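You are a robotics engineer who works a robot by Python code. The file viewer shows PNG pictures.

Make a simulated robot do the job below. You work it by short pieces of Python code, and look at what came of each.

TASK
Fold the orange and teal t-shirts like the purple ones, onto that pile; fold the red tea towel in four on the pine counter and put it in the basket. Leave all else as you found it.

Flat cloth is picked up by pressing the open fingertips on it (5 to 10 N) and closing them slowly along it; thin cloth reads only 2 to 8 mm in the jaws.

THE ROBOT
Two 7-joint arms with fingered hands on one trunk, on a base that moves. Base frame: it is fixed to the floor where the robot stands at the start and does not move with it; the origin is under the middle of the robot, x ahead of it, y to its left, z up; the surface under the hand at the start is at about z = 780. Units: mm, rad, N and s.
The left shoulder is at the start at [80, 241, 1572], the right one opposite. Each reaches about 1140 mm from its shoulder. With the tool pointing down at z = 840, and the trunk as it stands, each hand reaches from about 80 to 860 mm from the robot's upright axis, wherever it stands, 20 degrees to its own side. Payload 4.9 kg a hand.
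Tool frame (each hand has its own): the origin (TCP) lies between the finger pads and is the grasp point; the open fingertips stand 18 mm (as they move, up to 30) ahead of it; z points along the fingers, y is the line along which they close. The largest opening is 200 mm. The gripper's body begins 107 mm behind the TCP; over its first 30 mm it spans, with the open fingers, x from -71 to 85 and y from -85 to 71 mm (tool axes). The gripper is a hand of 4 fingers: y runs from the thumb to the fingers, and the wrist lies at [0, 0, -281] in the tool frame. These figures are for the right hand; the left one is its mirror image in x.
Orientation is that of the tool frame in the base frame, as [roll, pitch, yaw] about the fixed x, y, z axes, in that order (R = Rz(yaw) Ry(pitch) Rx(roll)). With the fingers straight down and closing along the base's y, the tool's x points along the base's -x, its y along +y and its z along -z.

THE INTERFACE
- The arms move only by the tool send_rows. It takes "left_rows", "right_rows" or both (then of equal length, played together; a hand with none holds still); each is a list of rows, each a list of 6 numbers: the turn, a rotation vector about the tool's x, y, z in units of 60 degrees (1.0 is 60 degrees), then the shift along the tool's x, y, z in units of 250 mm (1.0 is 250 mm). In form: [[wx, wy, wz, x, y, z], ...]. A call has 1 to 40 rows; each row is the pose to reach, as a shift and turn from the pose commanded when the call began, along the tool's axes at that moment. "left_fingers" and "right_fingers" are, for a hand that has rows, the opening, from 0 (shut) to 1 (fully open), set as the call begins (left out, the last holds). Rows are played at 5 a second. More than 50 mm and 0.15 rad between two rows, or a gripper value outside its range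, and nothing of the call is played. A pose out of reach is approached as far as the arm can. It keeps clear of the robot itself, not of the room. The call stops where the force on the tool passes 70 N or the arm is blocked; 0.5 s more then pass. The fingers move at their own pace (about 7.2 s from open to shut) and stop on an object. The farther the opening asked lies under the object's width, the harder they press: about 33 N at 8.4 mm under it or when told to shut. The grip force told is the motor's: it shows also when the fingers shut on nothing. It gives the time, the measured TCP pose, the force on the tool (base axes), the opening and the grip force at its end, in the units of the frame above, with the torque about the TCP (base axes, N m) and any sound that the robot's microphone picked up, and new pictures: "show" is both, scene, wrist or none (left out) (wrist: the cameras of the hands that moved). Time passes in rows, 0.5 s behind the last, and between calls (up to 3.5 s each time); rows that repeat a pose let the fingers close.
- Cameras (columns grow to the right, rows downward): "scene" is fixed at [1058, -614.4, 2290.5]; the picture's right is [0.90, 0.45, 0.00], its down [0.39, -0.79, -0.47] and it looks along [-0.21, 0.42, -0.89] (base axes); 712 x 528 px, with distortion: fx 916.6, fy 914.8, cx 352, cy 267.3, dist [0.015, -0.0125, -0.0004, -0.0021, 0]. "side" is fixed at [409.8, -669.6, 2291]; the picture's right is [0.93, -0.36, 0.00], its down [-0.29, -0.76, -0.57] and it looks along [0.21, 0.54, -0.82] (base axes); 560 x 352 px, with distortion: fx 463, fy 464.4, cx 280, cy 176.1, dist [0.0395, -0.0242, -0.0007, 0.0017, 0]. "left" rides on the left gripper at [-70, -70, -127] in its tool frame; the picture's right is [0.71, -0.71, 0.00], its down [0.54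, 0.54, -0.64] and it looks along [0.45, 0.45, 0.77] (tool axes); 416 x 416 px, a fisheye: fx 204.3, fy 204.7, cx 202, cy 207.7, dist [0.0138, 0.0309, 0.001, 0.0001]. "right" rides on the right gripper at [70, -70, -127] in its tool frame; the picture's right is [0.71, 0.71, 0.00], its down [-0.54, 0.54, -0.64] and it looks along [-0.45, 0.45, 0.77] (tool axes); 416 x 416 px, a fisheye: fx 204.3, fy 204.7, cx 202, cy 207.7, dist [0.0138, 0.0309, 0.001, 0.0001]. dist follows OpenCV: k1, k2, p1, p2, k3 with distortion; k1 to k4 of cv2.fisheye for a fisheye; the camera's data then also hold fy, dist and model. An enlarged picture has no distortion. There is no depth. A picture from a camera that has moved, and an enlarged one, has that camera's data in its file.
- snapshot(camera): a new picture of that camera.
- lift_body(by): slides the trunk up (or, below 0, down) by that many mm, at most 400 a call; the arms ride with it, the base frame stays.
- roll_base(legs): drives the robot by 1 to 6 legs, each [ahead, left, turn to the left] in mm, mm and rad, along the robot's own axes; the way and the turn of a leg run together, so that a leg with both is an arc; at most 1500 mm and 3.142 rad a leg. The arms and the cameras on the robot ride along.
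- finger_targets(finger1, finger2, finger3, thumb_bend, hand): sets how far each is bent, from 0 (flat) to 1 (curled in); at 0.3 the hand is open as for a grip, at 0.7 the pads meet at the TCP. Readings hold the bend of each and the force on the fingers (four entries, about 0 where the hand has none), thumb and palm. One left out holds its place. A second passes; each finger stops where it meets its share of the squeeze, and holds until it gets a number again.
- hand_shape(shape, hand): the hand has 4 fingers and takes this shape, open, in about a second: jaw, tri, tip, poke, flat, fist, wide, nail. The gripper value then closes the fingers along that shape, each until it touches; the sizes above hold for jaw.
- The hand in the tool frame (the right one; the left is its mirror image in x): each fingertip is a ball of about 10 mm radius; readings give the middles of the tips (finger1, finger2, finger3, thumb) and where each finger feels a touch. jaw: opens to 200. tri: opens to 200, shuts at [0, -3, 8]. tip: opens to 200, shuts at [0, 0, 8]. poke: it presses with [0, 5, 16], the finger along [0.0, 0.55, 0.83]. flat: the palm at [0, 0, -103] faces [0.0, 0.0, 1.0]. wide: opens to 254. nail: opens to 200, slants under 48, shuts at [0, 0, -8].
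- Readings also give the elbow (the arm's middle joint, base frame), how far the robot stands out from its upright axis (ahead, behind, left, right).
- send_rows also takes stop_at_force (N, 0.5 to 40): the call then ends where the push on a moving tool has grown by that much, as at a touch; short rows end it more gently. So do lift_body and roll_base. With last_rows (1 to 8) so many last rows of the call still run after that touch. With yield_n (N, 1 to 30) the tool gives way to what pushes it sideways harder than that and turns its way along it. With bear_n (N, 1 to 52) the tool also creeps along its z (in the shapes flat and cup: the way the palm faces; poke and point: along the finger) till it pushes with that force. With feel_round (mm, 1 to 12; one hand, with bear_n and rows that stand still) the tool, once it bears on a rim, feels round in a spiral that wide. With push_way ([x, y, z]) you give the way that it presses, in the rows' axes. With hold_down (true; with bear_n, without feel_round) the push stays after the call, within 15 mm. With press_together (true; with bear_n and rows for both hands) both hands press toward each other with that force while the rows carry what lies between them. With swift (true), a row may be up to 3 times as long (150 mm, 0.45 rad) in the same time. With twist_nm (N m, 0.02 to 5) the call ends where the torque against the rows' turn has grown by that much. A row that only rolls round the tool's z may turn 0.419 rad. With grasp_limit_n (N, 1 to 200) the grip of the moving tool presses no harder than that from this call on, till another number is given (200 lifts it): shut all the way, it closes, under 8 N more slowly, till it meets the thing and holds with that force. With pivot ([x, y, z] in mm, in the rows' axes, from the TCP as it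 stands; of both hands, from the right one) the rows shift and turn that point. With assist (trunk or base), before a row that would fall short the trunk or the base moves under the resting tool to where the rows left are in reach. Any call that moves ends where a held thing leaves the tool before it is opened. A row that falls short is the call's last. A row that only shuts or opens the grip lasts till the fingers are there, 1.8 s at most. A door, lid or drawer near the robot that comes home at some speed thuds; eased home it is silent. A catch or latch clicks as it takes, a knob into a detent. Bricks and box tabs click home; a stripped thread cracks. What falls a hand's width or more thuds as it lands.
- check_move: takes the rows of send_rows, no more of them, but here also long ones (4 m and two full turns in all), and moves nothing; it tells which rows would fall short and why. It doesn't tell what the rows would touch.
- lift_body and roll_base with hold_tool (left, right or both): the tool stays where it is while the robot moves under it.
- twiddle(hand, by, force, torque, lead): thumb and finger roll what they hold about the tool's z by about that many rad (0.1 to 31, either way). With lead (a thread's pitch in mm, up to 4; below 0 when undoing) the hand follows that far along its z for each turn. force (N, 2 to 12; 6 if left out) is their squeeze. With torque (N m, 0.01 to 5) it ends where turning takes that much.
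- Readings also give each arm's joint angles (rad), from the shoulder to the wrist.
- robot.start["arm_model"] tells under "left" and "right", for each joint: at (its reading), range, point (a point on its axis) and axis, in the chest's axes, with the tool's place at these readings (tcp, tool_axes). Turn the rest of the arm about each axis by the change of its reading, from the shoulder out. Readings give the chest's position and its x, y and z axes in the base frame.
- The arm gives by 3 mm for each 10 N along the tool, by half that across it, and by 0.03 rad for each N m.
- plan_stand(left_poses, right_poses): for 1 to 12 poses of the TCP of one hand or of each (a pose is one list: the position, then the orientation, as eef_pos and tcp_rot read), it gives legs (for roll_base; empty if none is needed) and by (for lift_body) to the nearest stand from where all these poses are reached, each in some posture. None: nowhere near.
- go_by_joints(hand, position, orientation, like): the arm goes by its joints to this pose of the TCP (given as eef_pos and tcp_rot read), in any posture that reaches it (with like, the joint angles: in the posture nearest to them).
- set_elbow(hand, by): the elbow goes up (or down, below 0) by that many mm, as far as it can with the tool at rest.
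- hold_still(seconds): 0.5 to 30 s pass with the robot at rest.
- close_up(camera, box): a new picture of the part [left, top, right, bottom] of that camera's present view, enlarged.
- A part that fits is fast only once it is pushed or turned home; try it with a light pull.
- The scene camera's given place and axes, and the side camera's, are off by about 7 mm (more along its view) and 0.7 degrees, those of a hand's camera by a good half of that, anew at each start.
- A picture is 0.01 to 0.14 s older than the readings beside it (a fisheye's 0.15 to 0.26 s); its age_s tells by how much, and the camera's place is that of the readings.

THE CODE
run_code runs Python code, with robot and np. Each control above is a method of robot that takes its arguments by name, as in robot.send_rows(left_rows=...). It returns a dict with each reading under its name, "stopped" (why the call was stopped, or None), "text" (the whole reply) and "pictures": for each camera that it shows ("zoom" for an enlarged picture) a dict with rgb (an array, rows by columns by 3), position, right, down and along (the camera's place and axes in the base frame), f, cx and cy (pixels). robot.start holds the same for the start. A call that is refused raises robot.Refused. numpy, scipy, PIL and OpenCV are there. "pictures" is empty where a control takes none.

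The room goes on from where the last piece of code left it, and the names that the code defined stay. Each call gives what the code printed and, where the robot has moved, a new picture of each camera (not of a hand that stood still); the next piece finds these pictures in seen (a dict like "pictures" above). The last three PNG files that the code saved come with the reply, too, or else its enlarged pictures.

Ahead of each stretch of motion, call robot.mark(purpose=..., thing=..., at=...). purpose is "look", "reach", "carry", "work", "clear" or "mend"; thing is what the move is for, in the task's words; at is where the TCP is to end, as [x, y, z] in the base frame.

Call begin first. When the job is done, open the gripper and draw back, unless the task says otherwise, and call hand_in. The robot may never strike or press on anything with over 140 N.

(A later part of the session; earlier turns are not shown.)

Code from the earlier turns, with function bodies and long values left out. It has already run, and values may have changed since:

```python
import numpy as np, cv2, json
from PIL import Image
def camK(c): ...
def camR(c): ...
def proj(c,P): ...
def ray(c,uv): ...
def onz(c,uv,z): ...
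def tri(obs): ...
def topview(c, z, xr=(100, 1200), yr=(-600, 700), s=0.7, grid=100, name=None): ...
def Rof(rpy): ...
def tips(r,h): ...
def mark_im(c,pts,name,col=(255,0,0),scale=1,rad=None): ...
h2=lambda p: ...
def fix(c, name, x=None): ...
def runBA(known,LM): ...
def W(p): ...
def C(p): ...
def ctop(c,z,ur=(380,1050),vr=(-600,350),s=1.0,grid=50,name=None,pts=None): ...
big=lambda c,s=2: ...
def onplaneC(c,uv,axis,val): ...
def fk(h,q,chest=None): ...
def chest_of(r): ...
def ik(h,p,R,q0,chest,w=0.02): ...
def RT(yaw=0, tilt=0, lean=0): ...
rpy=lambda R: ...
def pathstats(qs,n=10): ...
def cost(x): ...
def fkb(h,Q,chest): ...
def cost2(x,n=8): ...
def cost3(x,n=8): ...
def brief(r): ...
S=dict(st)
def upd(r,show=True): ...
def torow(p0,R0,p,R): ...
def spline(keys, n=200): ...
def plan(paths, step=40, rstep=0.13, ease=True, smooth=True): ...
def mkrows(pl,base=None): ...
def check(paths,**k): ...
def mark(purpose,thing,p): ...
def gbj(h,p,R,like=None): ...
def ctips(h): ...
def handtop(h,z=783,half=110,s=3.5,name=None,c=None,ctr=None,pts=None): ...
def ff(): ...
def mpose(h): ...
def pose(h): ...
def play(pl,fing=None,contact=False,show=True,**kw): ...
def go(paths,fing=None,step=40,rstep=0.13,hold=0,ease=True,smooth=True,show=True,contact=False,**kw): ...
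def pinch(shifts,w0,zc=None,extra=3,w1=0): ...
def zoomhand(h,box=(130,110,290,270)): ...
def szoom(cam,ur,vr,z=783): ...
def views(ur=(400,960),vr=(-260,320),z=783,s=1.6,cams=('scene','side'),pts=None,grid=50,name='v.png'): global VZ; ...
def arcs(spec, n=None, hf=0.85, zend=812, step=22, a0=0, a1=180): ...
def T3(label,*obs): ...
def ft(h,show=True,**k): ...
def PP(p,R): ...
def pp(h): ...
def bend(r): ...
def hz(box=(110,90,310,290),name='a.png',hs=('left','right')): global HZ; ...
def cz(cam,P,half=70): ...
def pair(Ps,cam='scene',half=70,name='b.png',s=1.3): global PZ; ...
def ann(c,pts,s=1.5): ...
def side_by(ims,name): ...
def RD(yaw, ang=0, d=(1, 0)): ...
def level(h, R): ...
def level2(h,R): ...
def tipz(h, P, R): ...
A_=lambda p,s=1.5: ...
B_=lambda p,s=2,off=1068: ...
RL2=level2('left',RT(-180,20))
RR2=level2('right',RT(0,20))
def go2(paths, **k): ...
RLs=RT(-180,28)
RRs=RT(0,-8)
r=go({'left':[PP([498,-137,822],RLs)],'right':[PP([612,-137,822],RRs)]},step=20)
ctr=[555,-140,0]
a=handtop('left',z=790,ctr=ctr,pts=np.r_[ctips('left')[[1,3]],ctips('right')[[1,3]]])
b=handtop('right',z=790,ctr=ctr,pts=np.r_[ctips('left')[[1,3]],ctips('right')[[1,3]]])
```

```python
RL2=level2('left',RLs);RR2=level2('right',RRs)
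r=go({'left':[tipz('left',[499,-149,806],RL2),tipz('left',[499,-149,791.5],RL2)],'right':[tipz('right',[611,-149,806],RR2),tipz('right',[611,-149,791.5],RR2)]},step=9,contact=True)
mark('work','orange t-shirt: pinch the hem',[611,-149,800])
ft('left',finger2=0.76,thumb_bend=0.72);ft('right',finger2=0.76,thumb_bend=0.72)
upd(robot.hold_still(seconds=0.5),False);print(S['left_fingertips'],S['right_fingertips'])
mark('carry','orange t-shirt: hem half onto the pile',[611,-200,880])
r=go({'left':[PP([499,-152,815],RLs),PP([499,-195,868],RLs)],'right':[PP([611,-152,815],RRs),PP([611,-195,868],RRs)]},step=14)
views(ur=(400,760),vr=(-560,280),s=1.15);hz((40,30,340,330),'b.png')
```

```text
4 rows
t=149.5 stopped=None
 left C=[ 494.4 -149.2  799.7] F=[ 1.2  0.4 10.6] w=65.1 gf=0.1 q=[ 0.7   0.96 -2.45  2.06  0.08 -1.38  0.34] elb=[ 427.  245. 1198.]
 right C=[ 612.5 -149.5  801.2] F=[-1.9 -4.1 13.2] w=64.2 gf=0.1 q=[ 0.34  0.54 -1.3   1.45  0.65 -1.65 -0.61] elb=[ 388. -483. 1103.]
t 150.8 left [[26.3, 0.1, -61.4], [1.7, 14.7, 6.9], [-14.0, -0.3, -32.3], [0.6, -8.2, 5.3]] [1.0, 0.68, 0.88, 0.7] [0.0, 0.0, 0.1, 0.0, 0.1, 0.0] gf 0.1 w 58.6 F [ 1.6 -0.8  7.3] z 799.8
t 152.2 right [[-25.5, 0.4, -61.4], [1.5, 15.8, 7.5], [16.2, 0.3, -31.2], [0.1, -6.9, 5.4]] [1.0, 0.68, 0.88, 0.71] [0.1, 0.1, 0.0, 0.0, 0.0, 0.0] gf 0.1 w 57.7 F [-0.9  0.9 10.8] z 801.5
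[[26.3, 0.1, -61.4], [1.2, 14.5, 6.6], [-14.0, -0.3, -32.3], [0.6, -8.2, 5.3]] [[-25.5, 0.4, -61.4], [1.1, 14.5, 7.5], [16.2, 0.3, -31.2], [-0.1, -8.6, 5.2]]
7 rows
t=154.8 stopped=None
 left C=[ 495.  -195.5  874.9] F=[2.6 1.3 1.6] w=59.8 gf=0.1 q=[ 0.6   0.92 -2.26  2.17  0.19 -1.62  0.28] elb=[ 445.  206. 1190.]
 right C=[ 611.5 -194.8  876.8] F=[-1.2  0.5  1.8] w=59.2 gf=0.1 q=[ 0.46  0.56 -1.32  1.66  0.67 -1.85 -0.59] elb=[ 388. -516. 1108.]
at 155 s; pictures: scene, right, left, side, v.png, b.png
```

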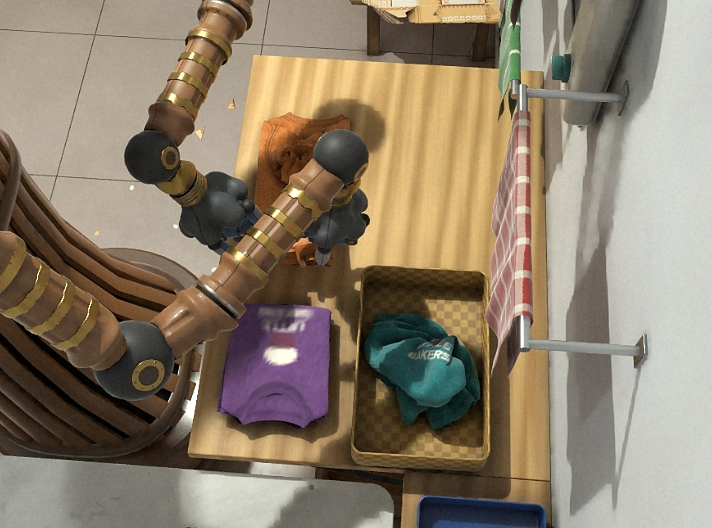

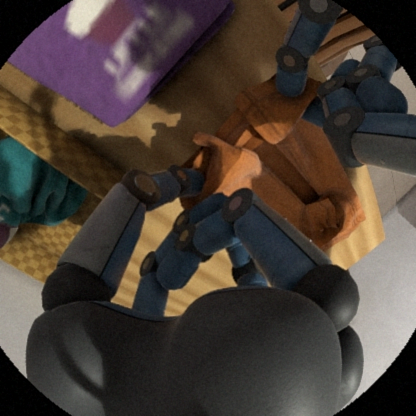

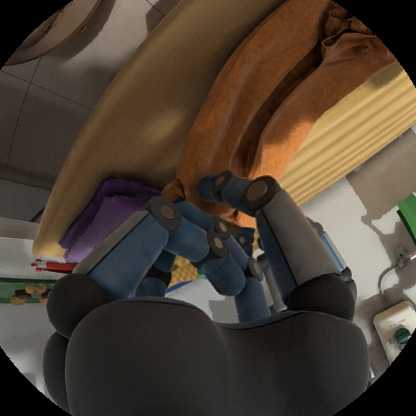

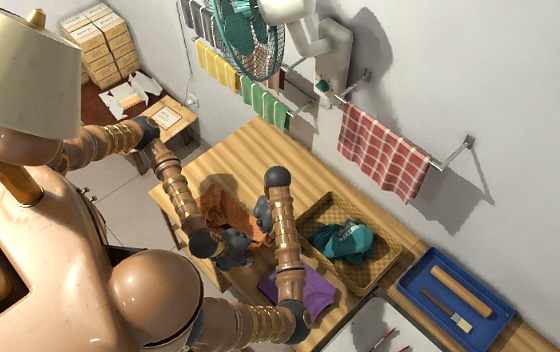

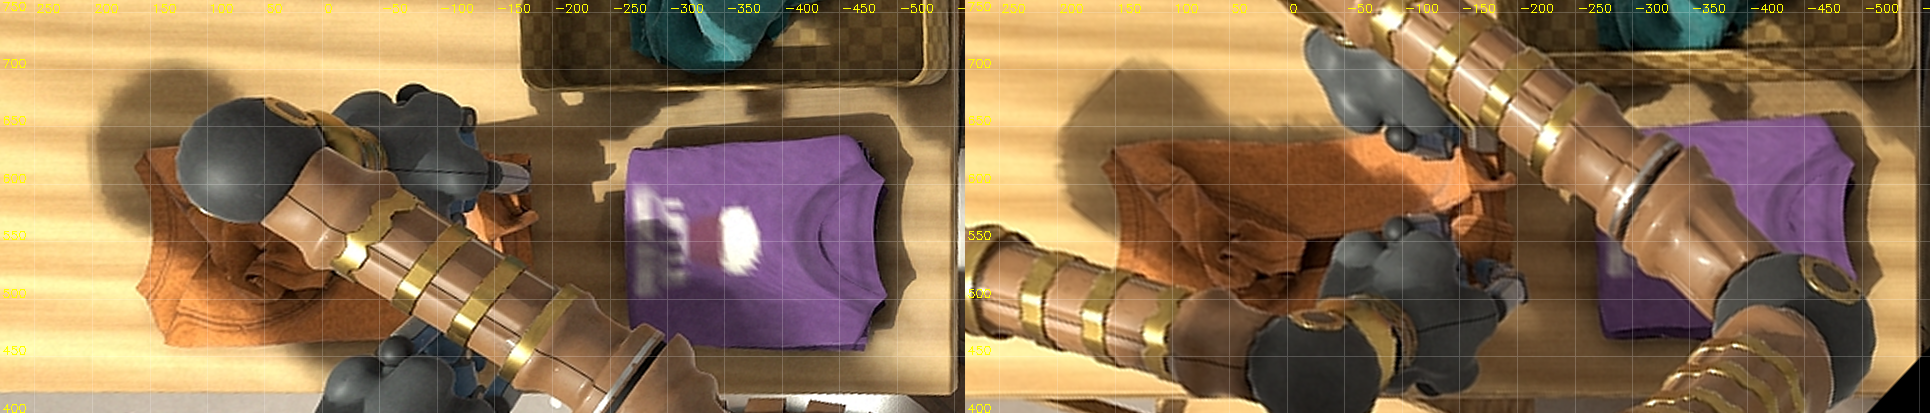

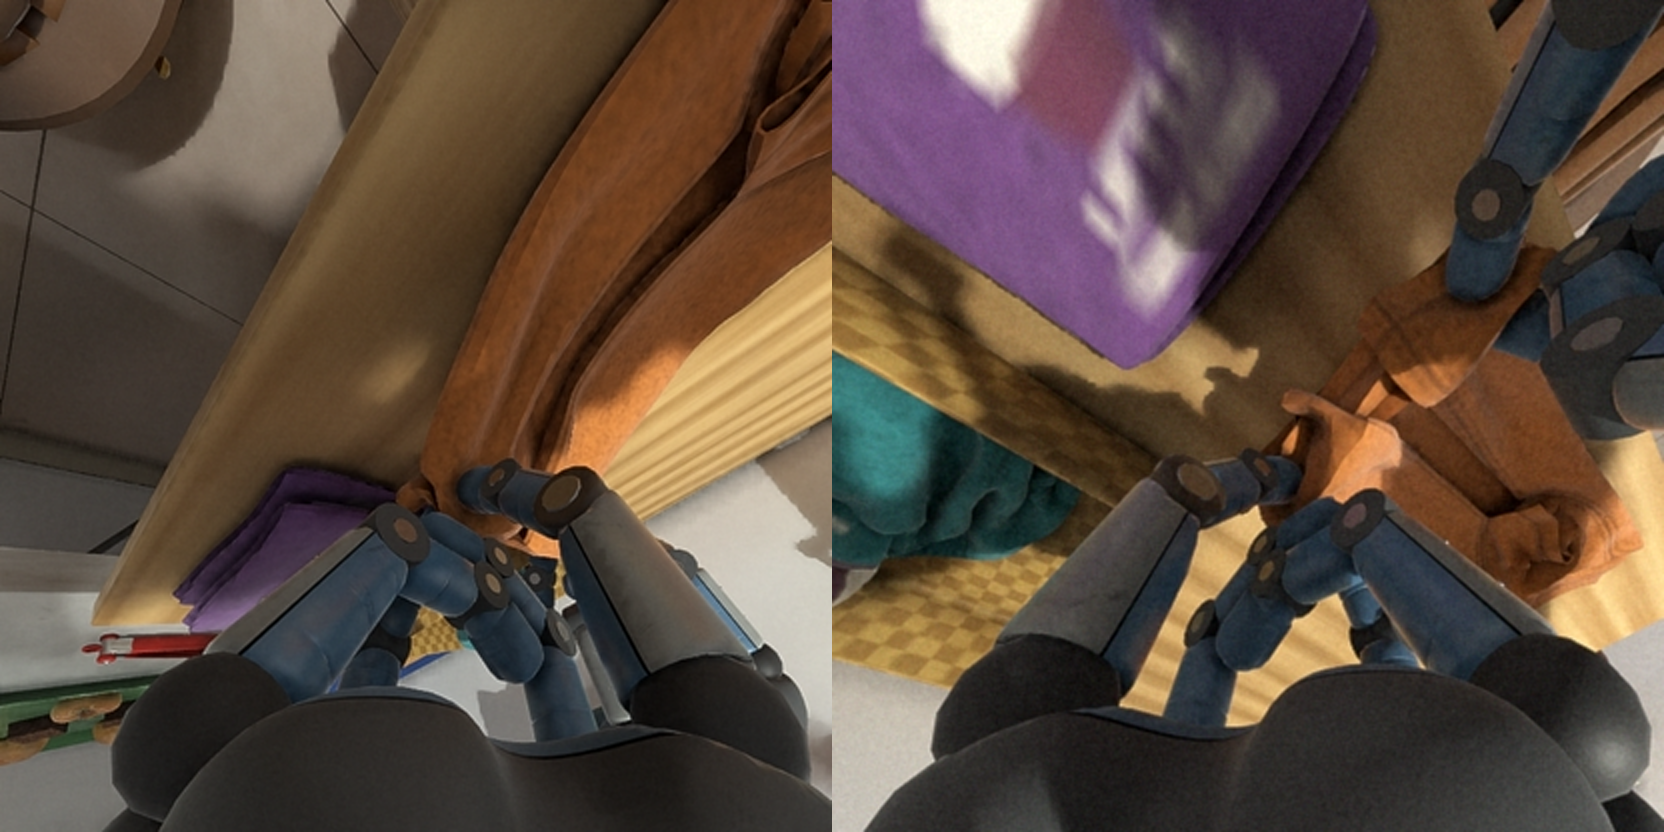

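```python
mark('carry','orange t-shirt: hem half onto the pile',[608,-424,846])
paths={'left':[PP([497,-290,895],RLs),PP([495,-380,885],RLs),PP([494,-424,840],RLs)],'right':[PP([609,-290,895],RT(0,-6)),PP([608,-380,885],RT(0,-6)),PP([608,-424,840],RT(0,-6))]}
check(paths)
r=go(paths,step=22)
views(ur=(400,760),vr=(-560,100),s=1.45);hz((40,30,340,330),'b.png')
```

```text
7 rows: every row is in reach
left fingertips at the last pose, as now bent (base frame): [[609.0, -207.0, 914.0], [623.0, -215.0, 841.0], [589.0, -215.0, 868.0], [614.0, -194.0, 840.0]]
right fingertips at the last pose, as now bent (base frame): [[755.0, -146.0, 906.0], [719.0, -148.0, 841.0], [714.0, -164.0, 880.0], [729.0, -169.0, 840.0]]
12 rows
t=157.8 stopped=None
 left C=[ 490.2 -425.3  846.2] F=[ 1.3 -0.8  1.4] w=59.8 gf=0.1 q=[-0.07  0.73 -1.76  1.68  0.24 -1.66  0.26] elb=[ 437.  -20. 1144.]
 right C=[ 610.  -425.5  848.1] F=[-0.5  1.7  3.3] w=59.2 gf=0.1 q=[ 1.1   0.77 -1.79  1.8   0.81 -1.66 -0.78] elb=[ 324. -696. 1154.]
at 158 s; pictures: scene, right, left, side, v.png, b.png
```

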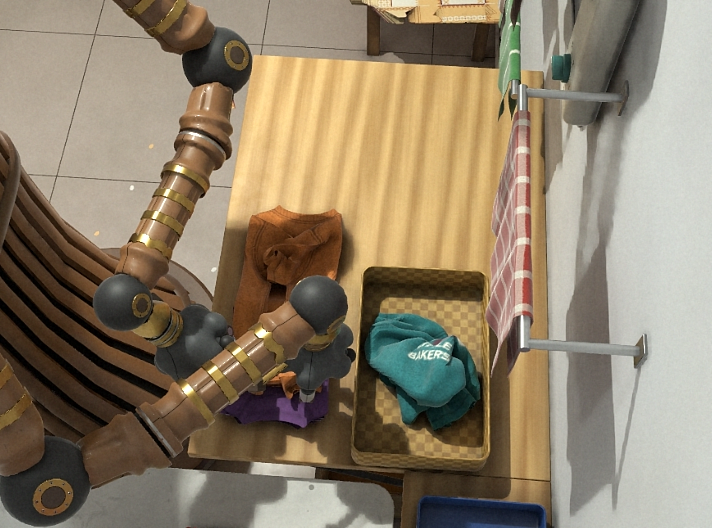

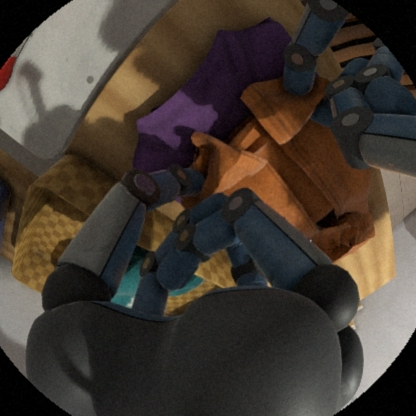

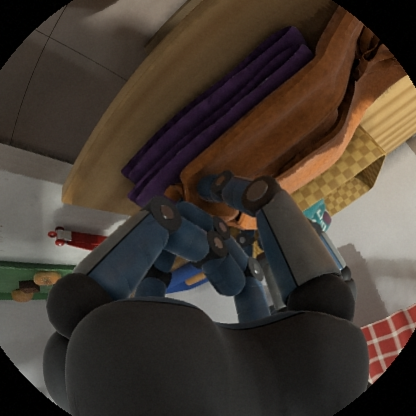

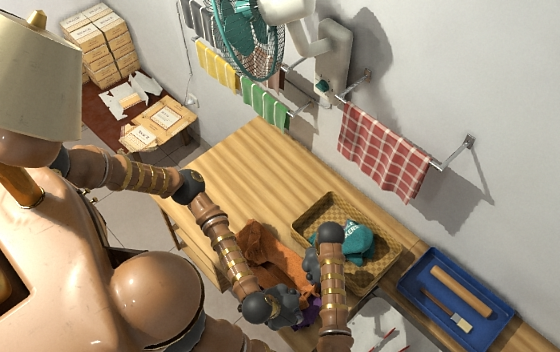

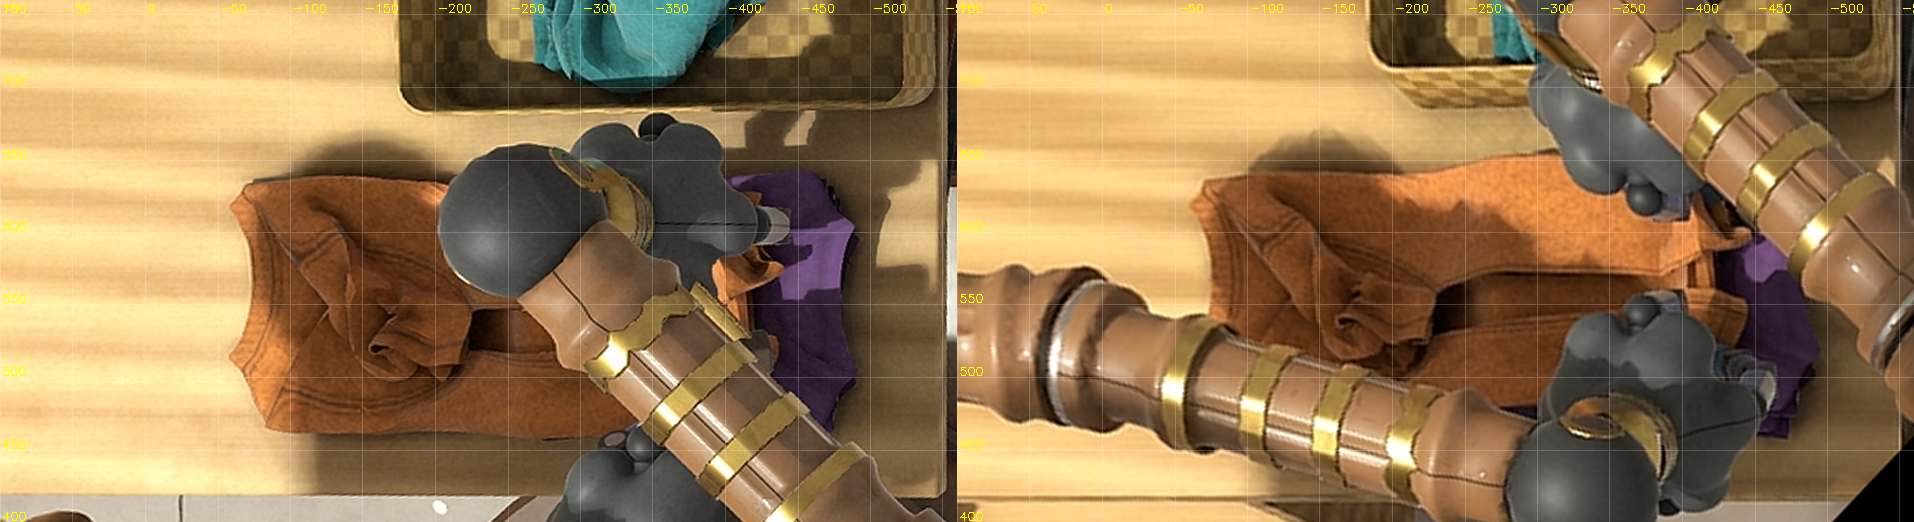

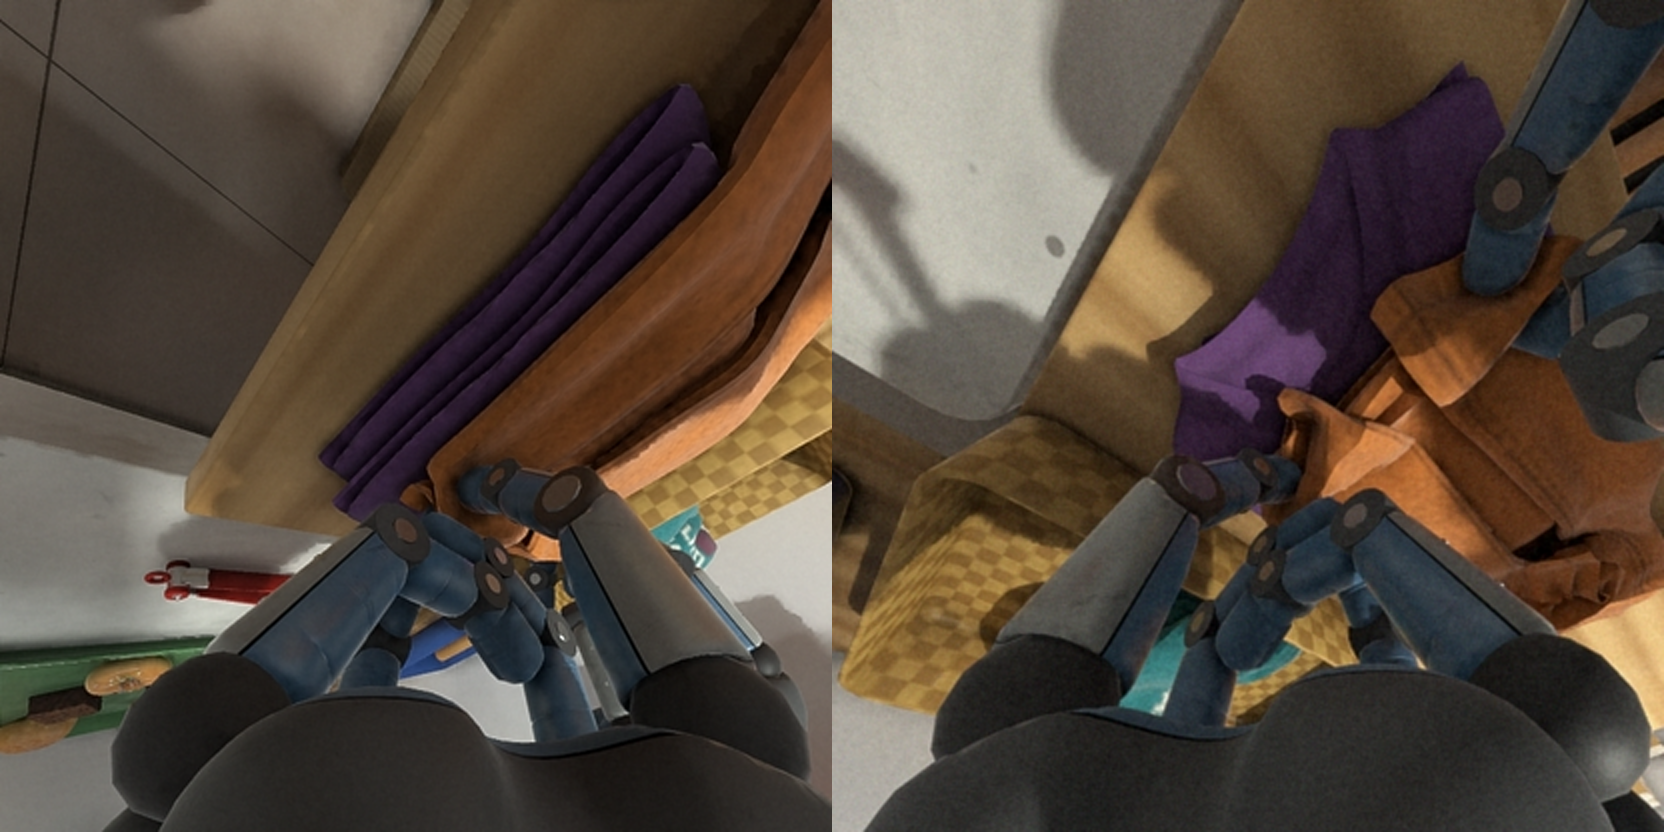

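```python
mark('clear','orange t-shirt hem',[608,-424,880])
ft('left',False,finger2=bend(44),thumb_bend=bend(26));ft('right',False,finger2=bend(26),thumb_bend=bend(46))
hz((40,30,340,330),'b.png')
```

```text
at 162 s; pictures: scene, right, side, b.png
```

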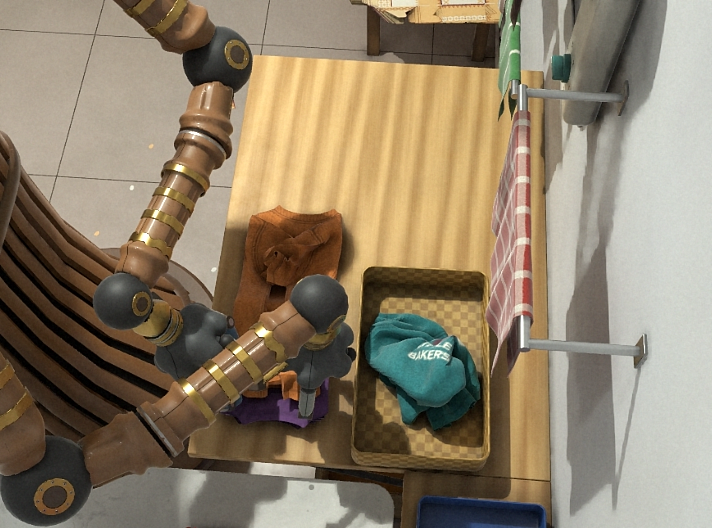

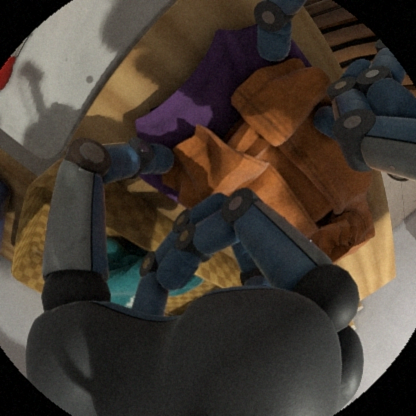

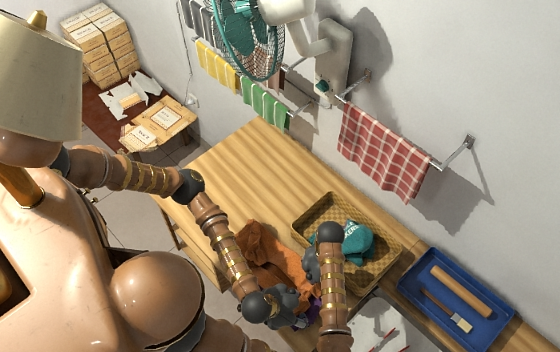

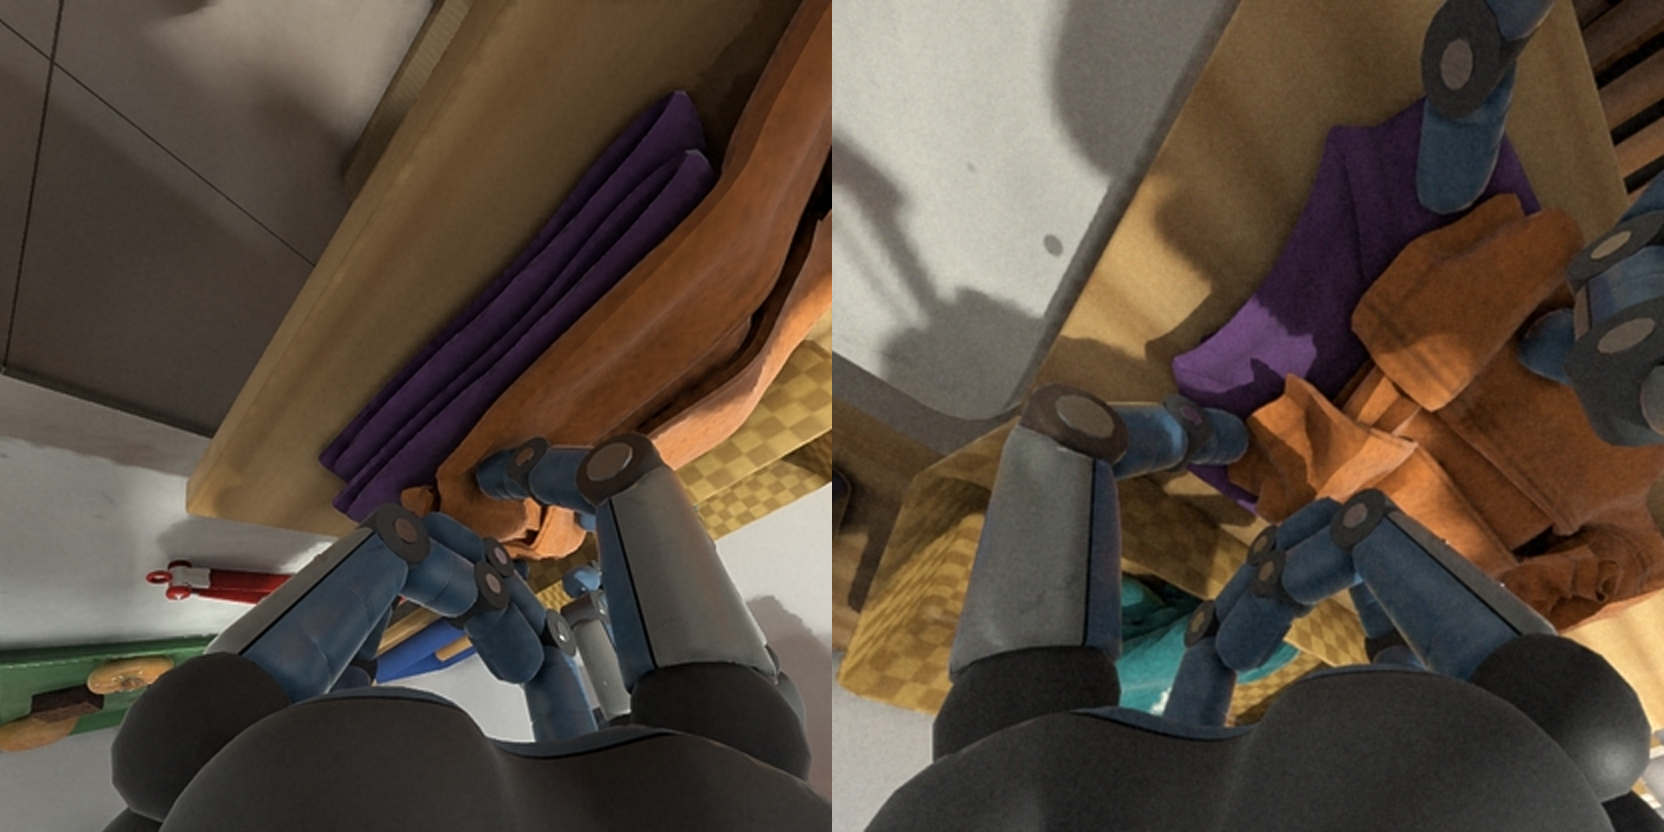

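```python
import inspect
views(ur=(400,760),vr=(-580,0),z=800,s=1.6)
hz(box=(60,60,360,360))
print(pp('left'),pp('right'))
print(ctips('left'),ctips('right'))
```

```text
[ 493.2580812  -423.6000822   839.64511461] [ 609.58898162 -424.0140334   840.14094229]
[[ 483.72836652 -423.5838579   913.2470458 ]
 [ 493.79839854 -468.40178961  839.00866319]
 [ 461.91071688 -423.21716837  868.5825666 ]
 [ 492.37488824 -400.59559792  841.9589152 ]] [[ 641.95523099 -423.1243056   906.61202086]
 [ 609.85338264 -397.4136759   840.03571237]
 [ 597.42317664 -423.46771627  880.77177697]
 [ 610.4404335  -467.19380936  843.15954748]]
at 162 s; pictures: v.png, a.png
```

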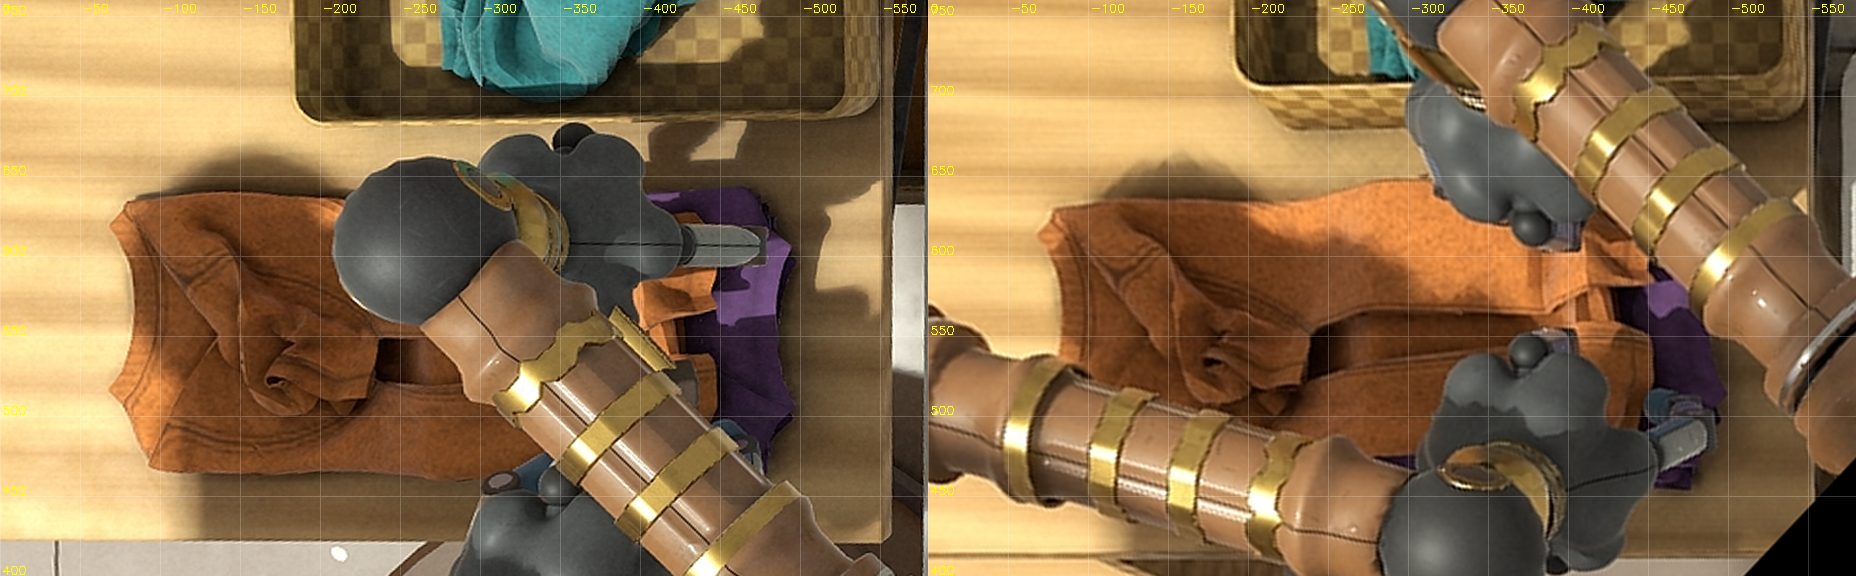

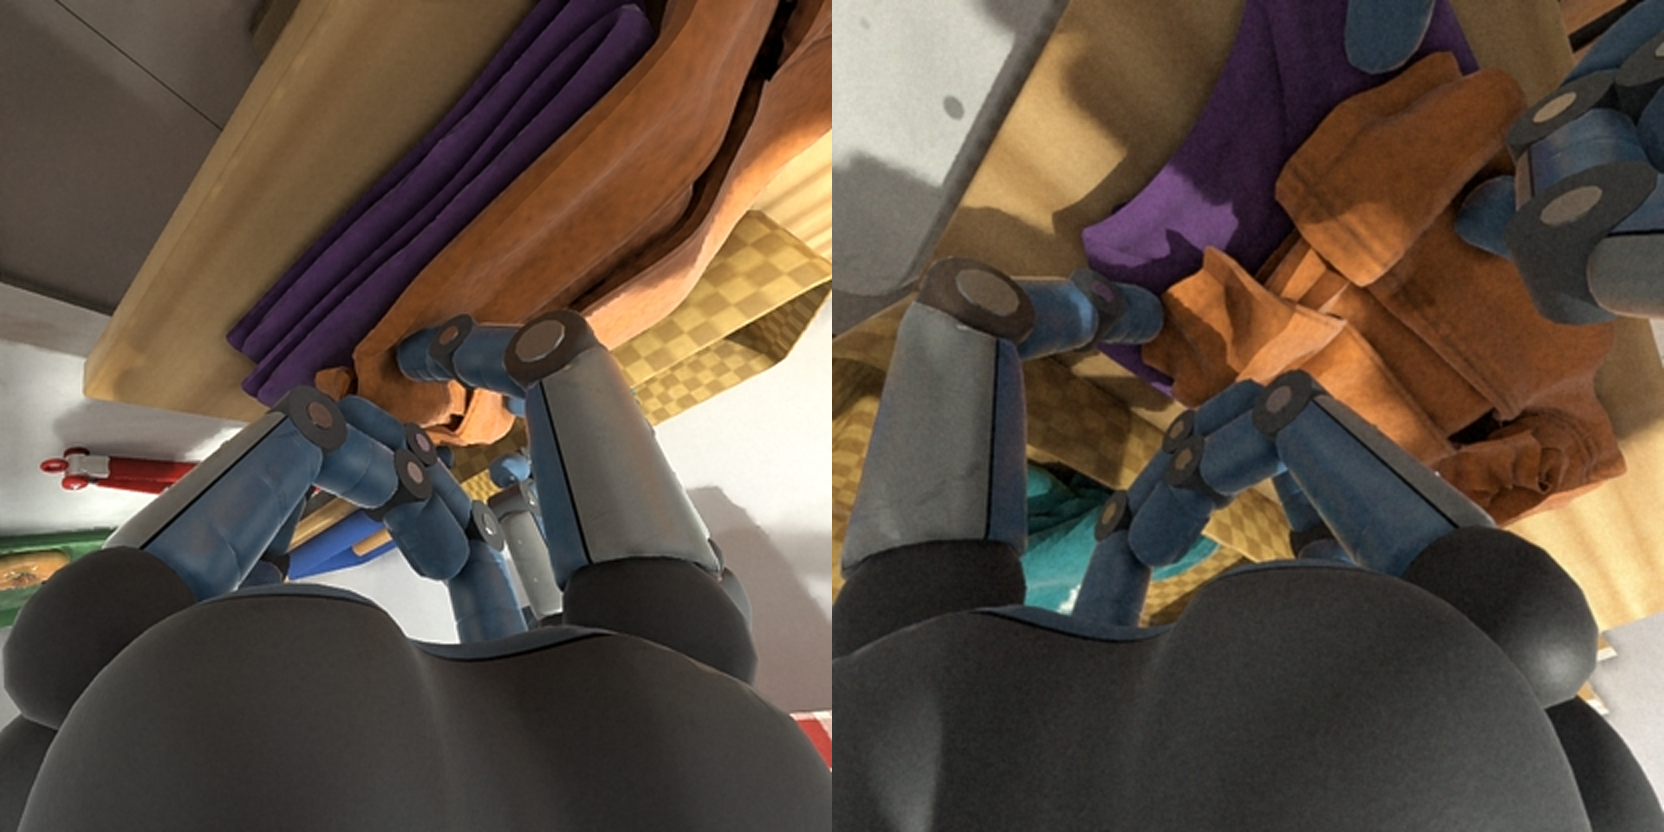

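```python
a=cz('scene',(550,-430,830),110); b=cz('side',(550,-430,830),110)
Image.fromarray(np.hstack([cv2.resize(a['rgb'],(950,704)),cv2.resize(b['rgb'],(1040,704))])).save('b.png')
L=fix(zoomhand('left',(150,130,290,270)),'left'); Rr=fix(zoomhand('right',(150,60,340,250)),'right')
Image.fromarray(np.hstack([big(L),big(Rr)])).save('a.png')
```

```text
at 162 s; pictures: b.png, a.png
```

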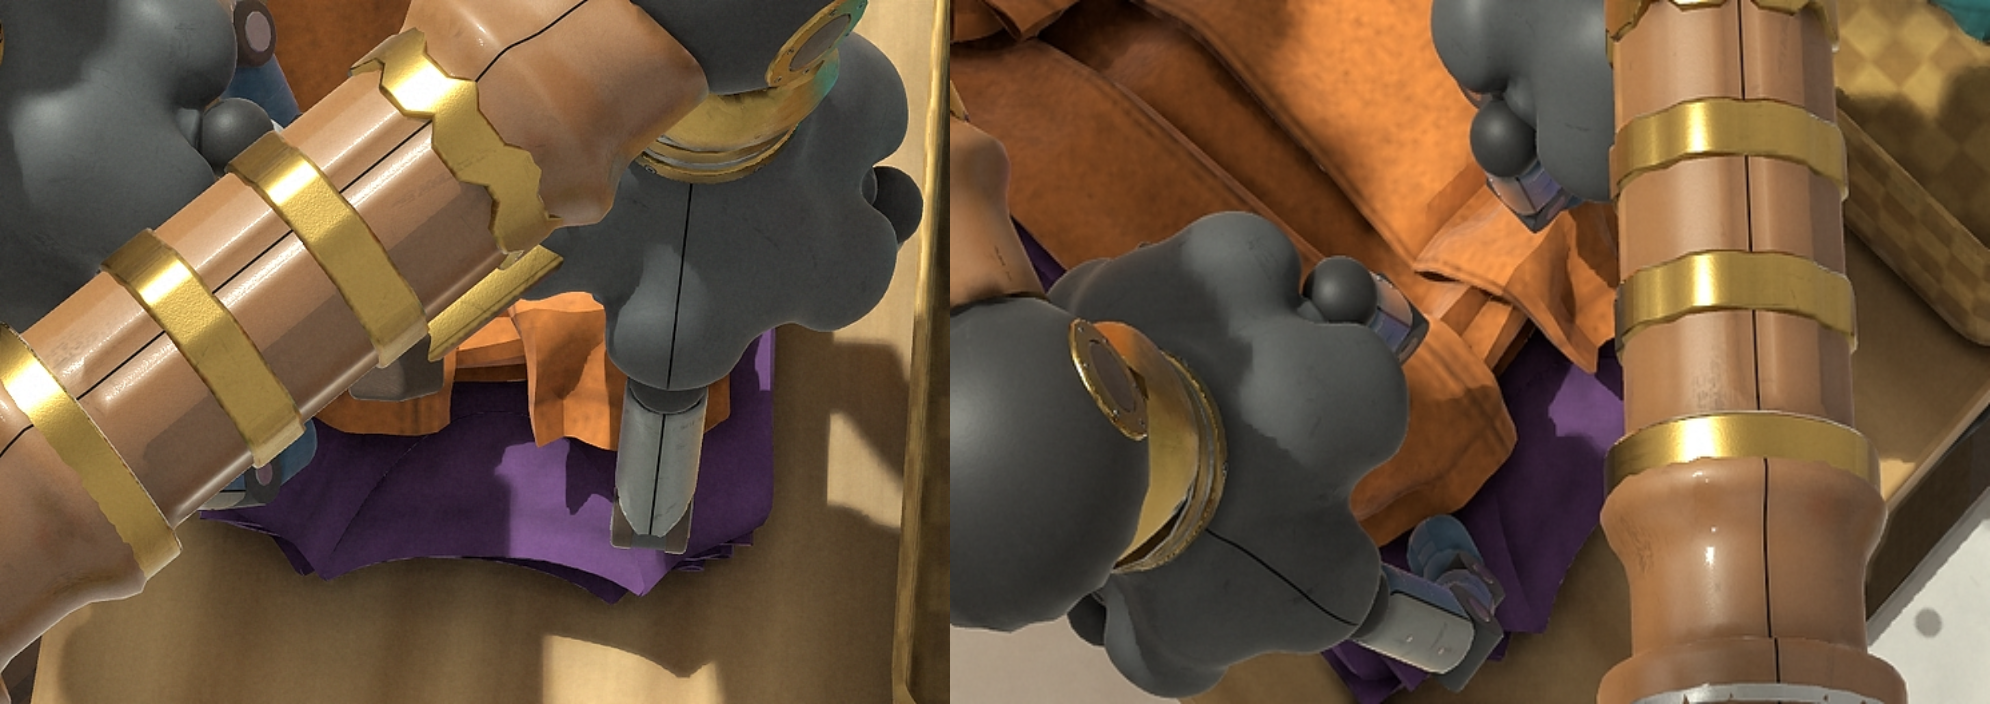

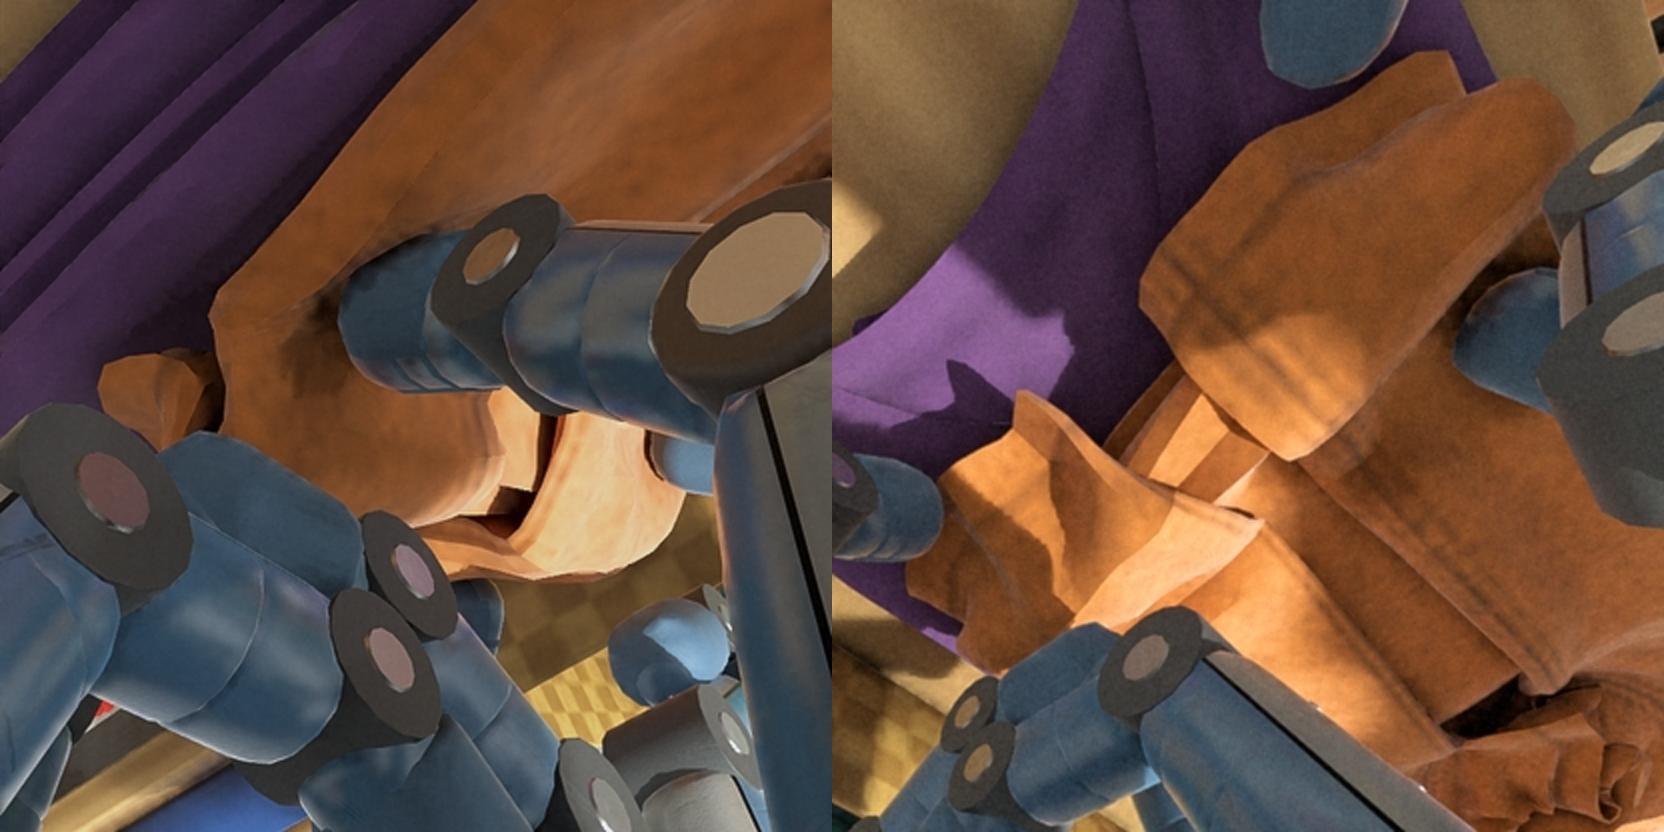

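```python
T3('near hem corner',(Rr,(155.5,140)),(a,(335,322)),(b,(304,218.5)))
T3('far hem corner',(Rr,(93,196)),(a,(403,333.6)),(b,(348,185)))
T3('far ridge top',(Rr,(214,260)),(b,(250,135)))
T3('near ridge top',(Rr,(231.5,230)),(b,(280,177)))
print(S['left_finger forces'],S['right_finger forces'],C(S['left_wrist_force']),C(S['right_wrist_force']))
```

```text
near hem corner [ 541.8 -457.6  829.1] [2.4 2.3 0.6]
far hem corner [ 572.8 -464.2  841.9] [1.5 1.3 0.4]
far ridge top [ 554.3 -396.4  828.8] [1. 1.]
near ridge top [ 540.1 -434.7  873.8] [5.2 5.2]
[0.0, 0.1, 0.0, 0.1, 0.0, 0.0] [0.0, 0.0, 0.0, 0.0, 0.1, 0.0] [ 1.33036634 -2.28037834  0.6       ] [-1.46875652 -0.15084525  1.2       ]
at 162 s; pictures: none, as the robot has not moved
```

```python
def TP(h,i,P,R):
    f=np.array(S[h+'_fingertips'][i],float); return (np.array(P,float)-R@f,R)
RL=RT(-180,28,12); RR=RT(0,-6,14)
pathsA={'left':[TP('left',1,(495,-466,868),RT(-180,28,5)),TP('left',1,(497,-442,880),RL),TP('left',1,(497,-444,858),RL),TP('left',1,(497,-455,831),RL)],
 'right':[TP('right',3,(609,-466,868),RT(0,-6,6)),TP('right',3,(606,-440,880),RR),TP('right',3,(606,-442,858),RR),TP('right',3,(606,-453,831),RR)]}
check(pathsA,step=20)
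for h in pathsA:
    p,R=pathsA[h][-1]; print(h,np.round([p+R@np.array(f) for f in S[h+'_fingertips']]))
```

```text
7 rows: every row is in reach
left fingertips at the last pose, as now bent (base frame): [[610.0, -209.0, 913.0], [633.0, -231.0, 831.0], [587.0, -211.0, 868.0], [600.0, -173.0, 847.0]]
right fingertips at the last pose, as now bent (base frame): [[754.0, -151.0, 902.0], [708.0, -124.0, 845.0], [709.0, -161.0, 878.0], [732.0, -187.0, 831.0]]
left [[ 483. -426.  912.]
 [ 497. -455.  831.]
 [ 461. -419.  868.]
 [ 489. -389.  846.]]
right [[ 639. -427.  903.]
 [ 607. -385.  845.]
 [ 594. -420.  878.]
 [ 606. -453.  831.]]
at 162 s; pictures: scene, side
```

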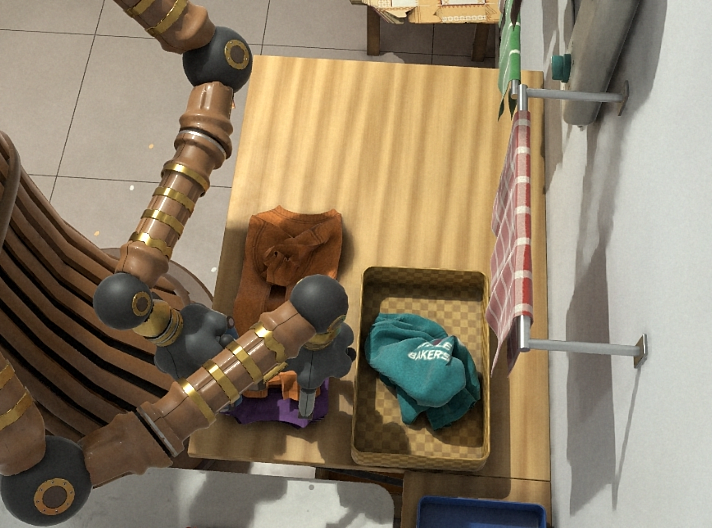

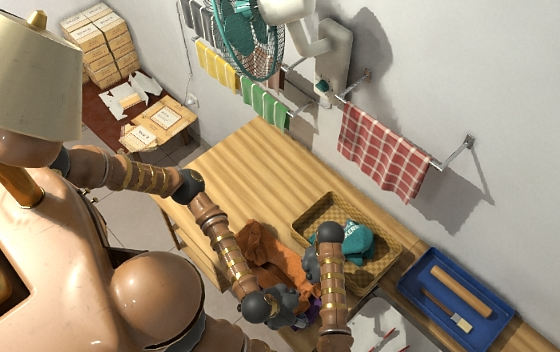

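```python
mark('work','orange t-shirt: smooth the hem on the pile',(550,-455,835))
r=go2(pathsA,step=16,contact=True)
print(ctips('left')[1],ctips('right')[3],S['left_finger forces'],S['right_finger forces'])
a=cz('scene',(550,-430,830),110); b=cz('side',(550,-430,830),110)
Image.fromarray(np.hstack([cv2.resize(a['rgb'],(950,704)),cv2.resize(b['rgb'],(1040,704))])).save('b.png')
L=fix(zoomhand('left',(150,130,290,270)),'left'); Rr=fix(zoomhand('right',(130,60,320,250)),'right')
Image.fromarray(np.hstack([big(L),big(Rr)])).save('a.png')
```

```text
9 rows
t=164.3 stopped=None
 left C=[ 488.1 -413.1  848.9] F=[-0.7 -1.1  7.4] w=60.8 gf=0.0 q=[-0.22  0.74 -1.64  1.54  0.32 -1.83  0.27] elb=[ 431.  -67. 1151.]
 right C=[ 606.6 -412.2  848.7] F=[-0.6 -0.5 10.1] w=63.9 gf=0.0 q=[ 1.24  0.7  -1.77  1.79  0.94 -1.55 -0.93] elb=[ 281. -698. 1136.]
[ 498.12127834 -449.99070483  837.64336697] [ 605.26368728 -447.88023841  836.79236737] [0.0, 0.0, 0.0, 0.1, 0.0, 0.0] [0.1, 0.0, 0.0, 0.1, 0.0, 0.0]
at 164 s; pictures: scene, right, left, side, b.png, a.png
```

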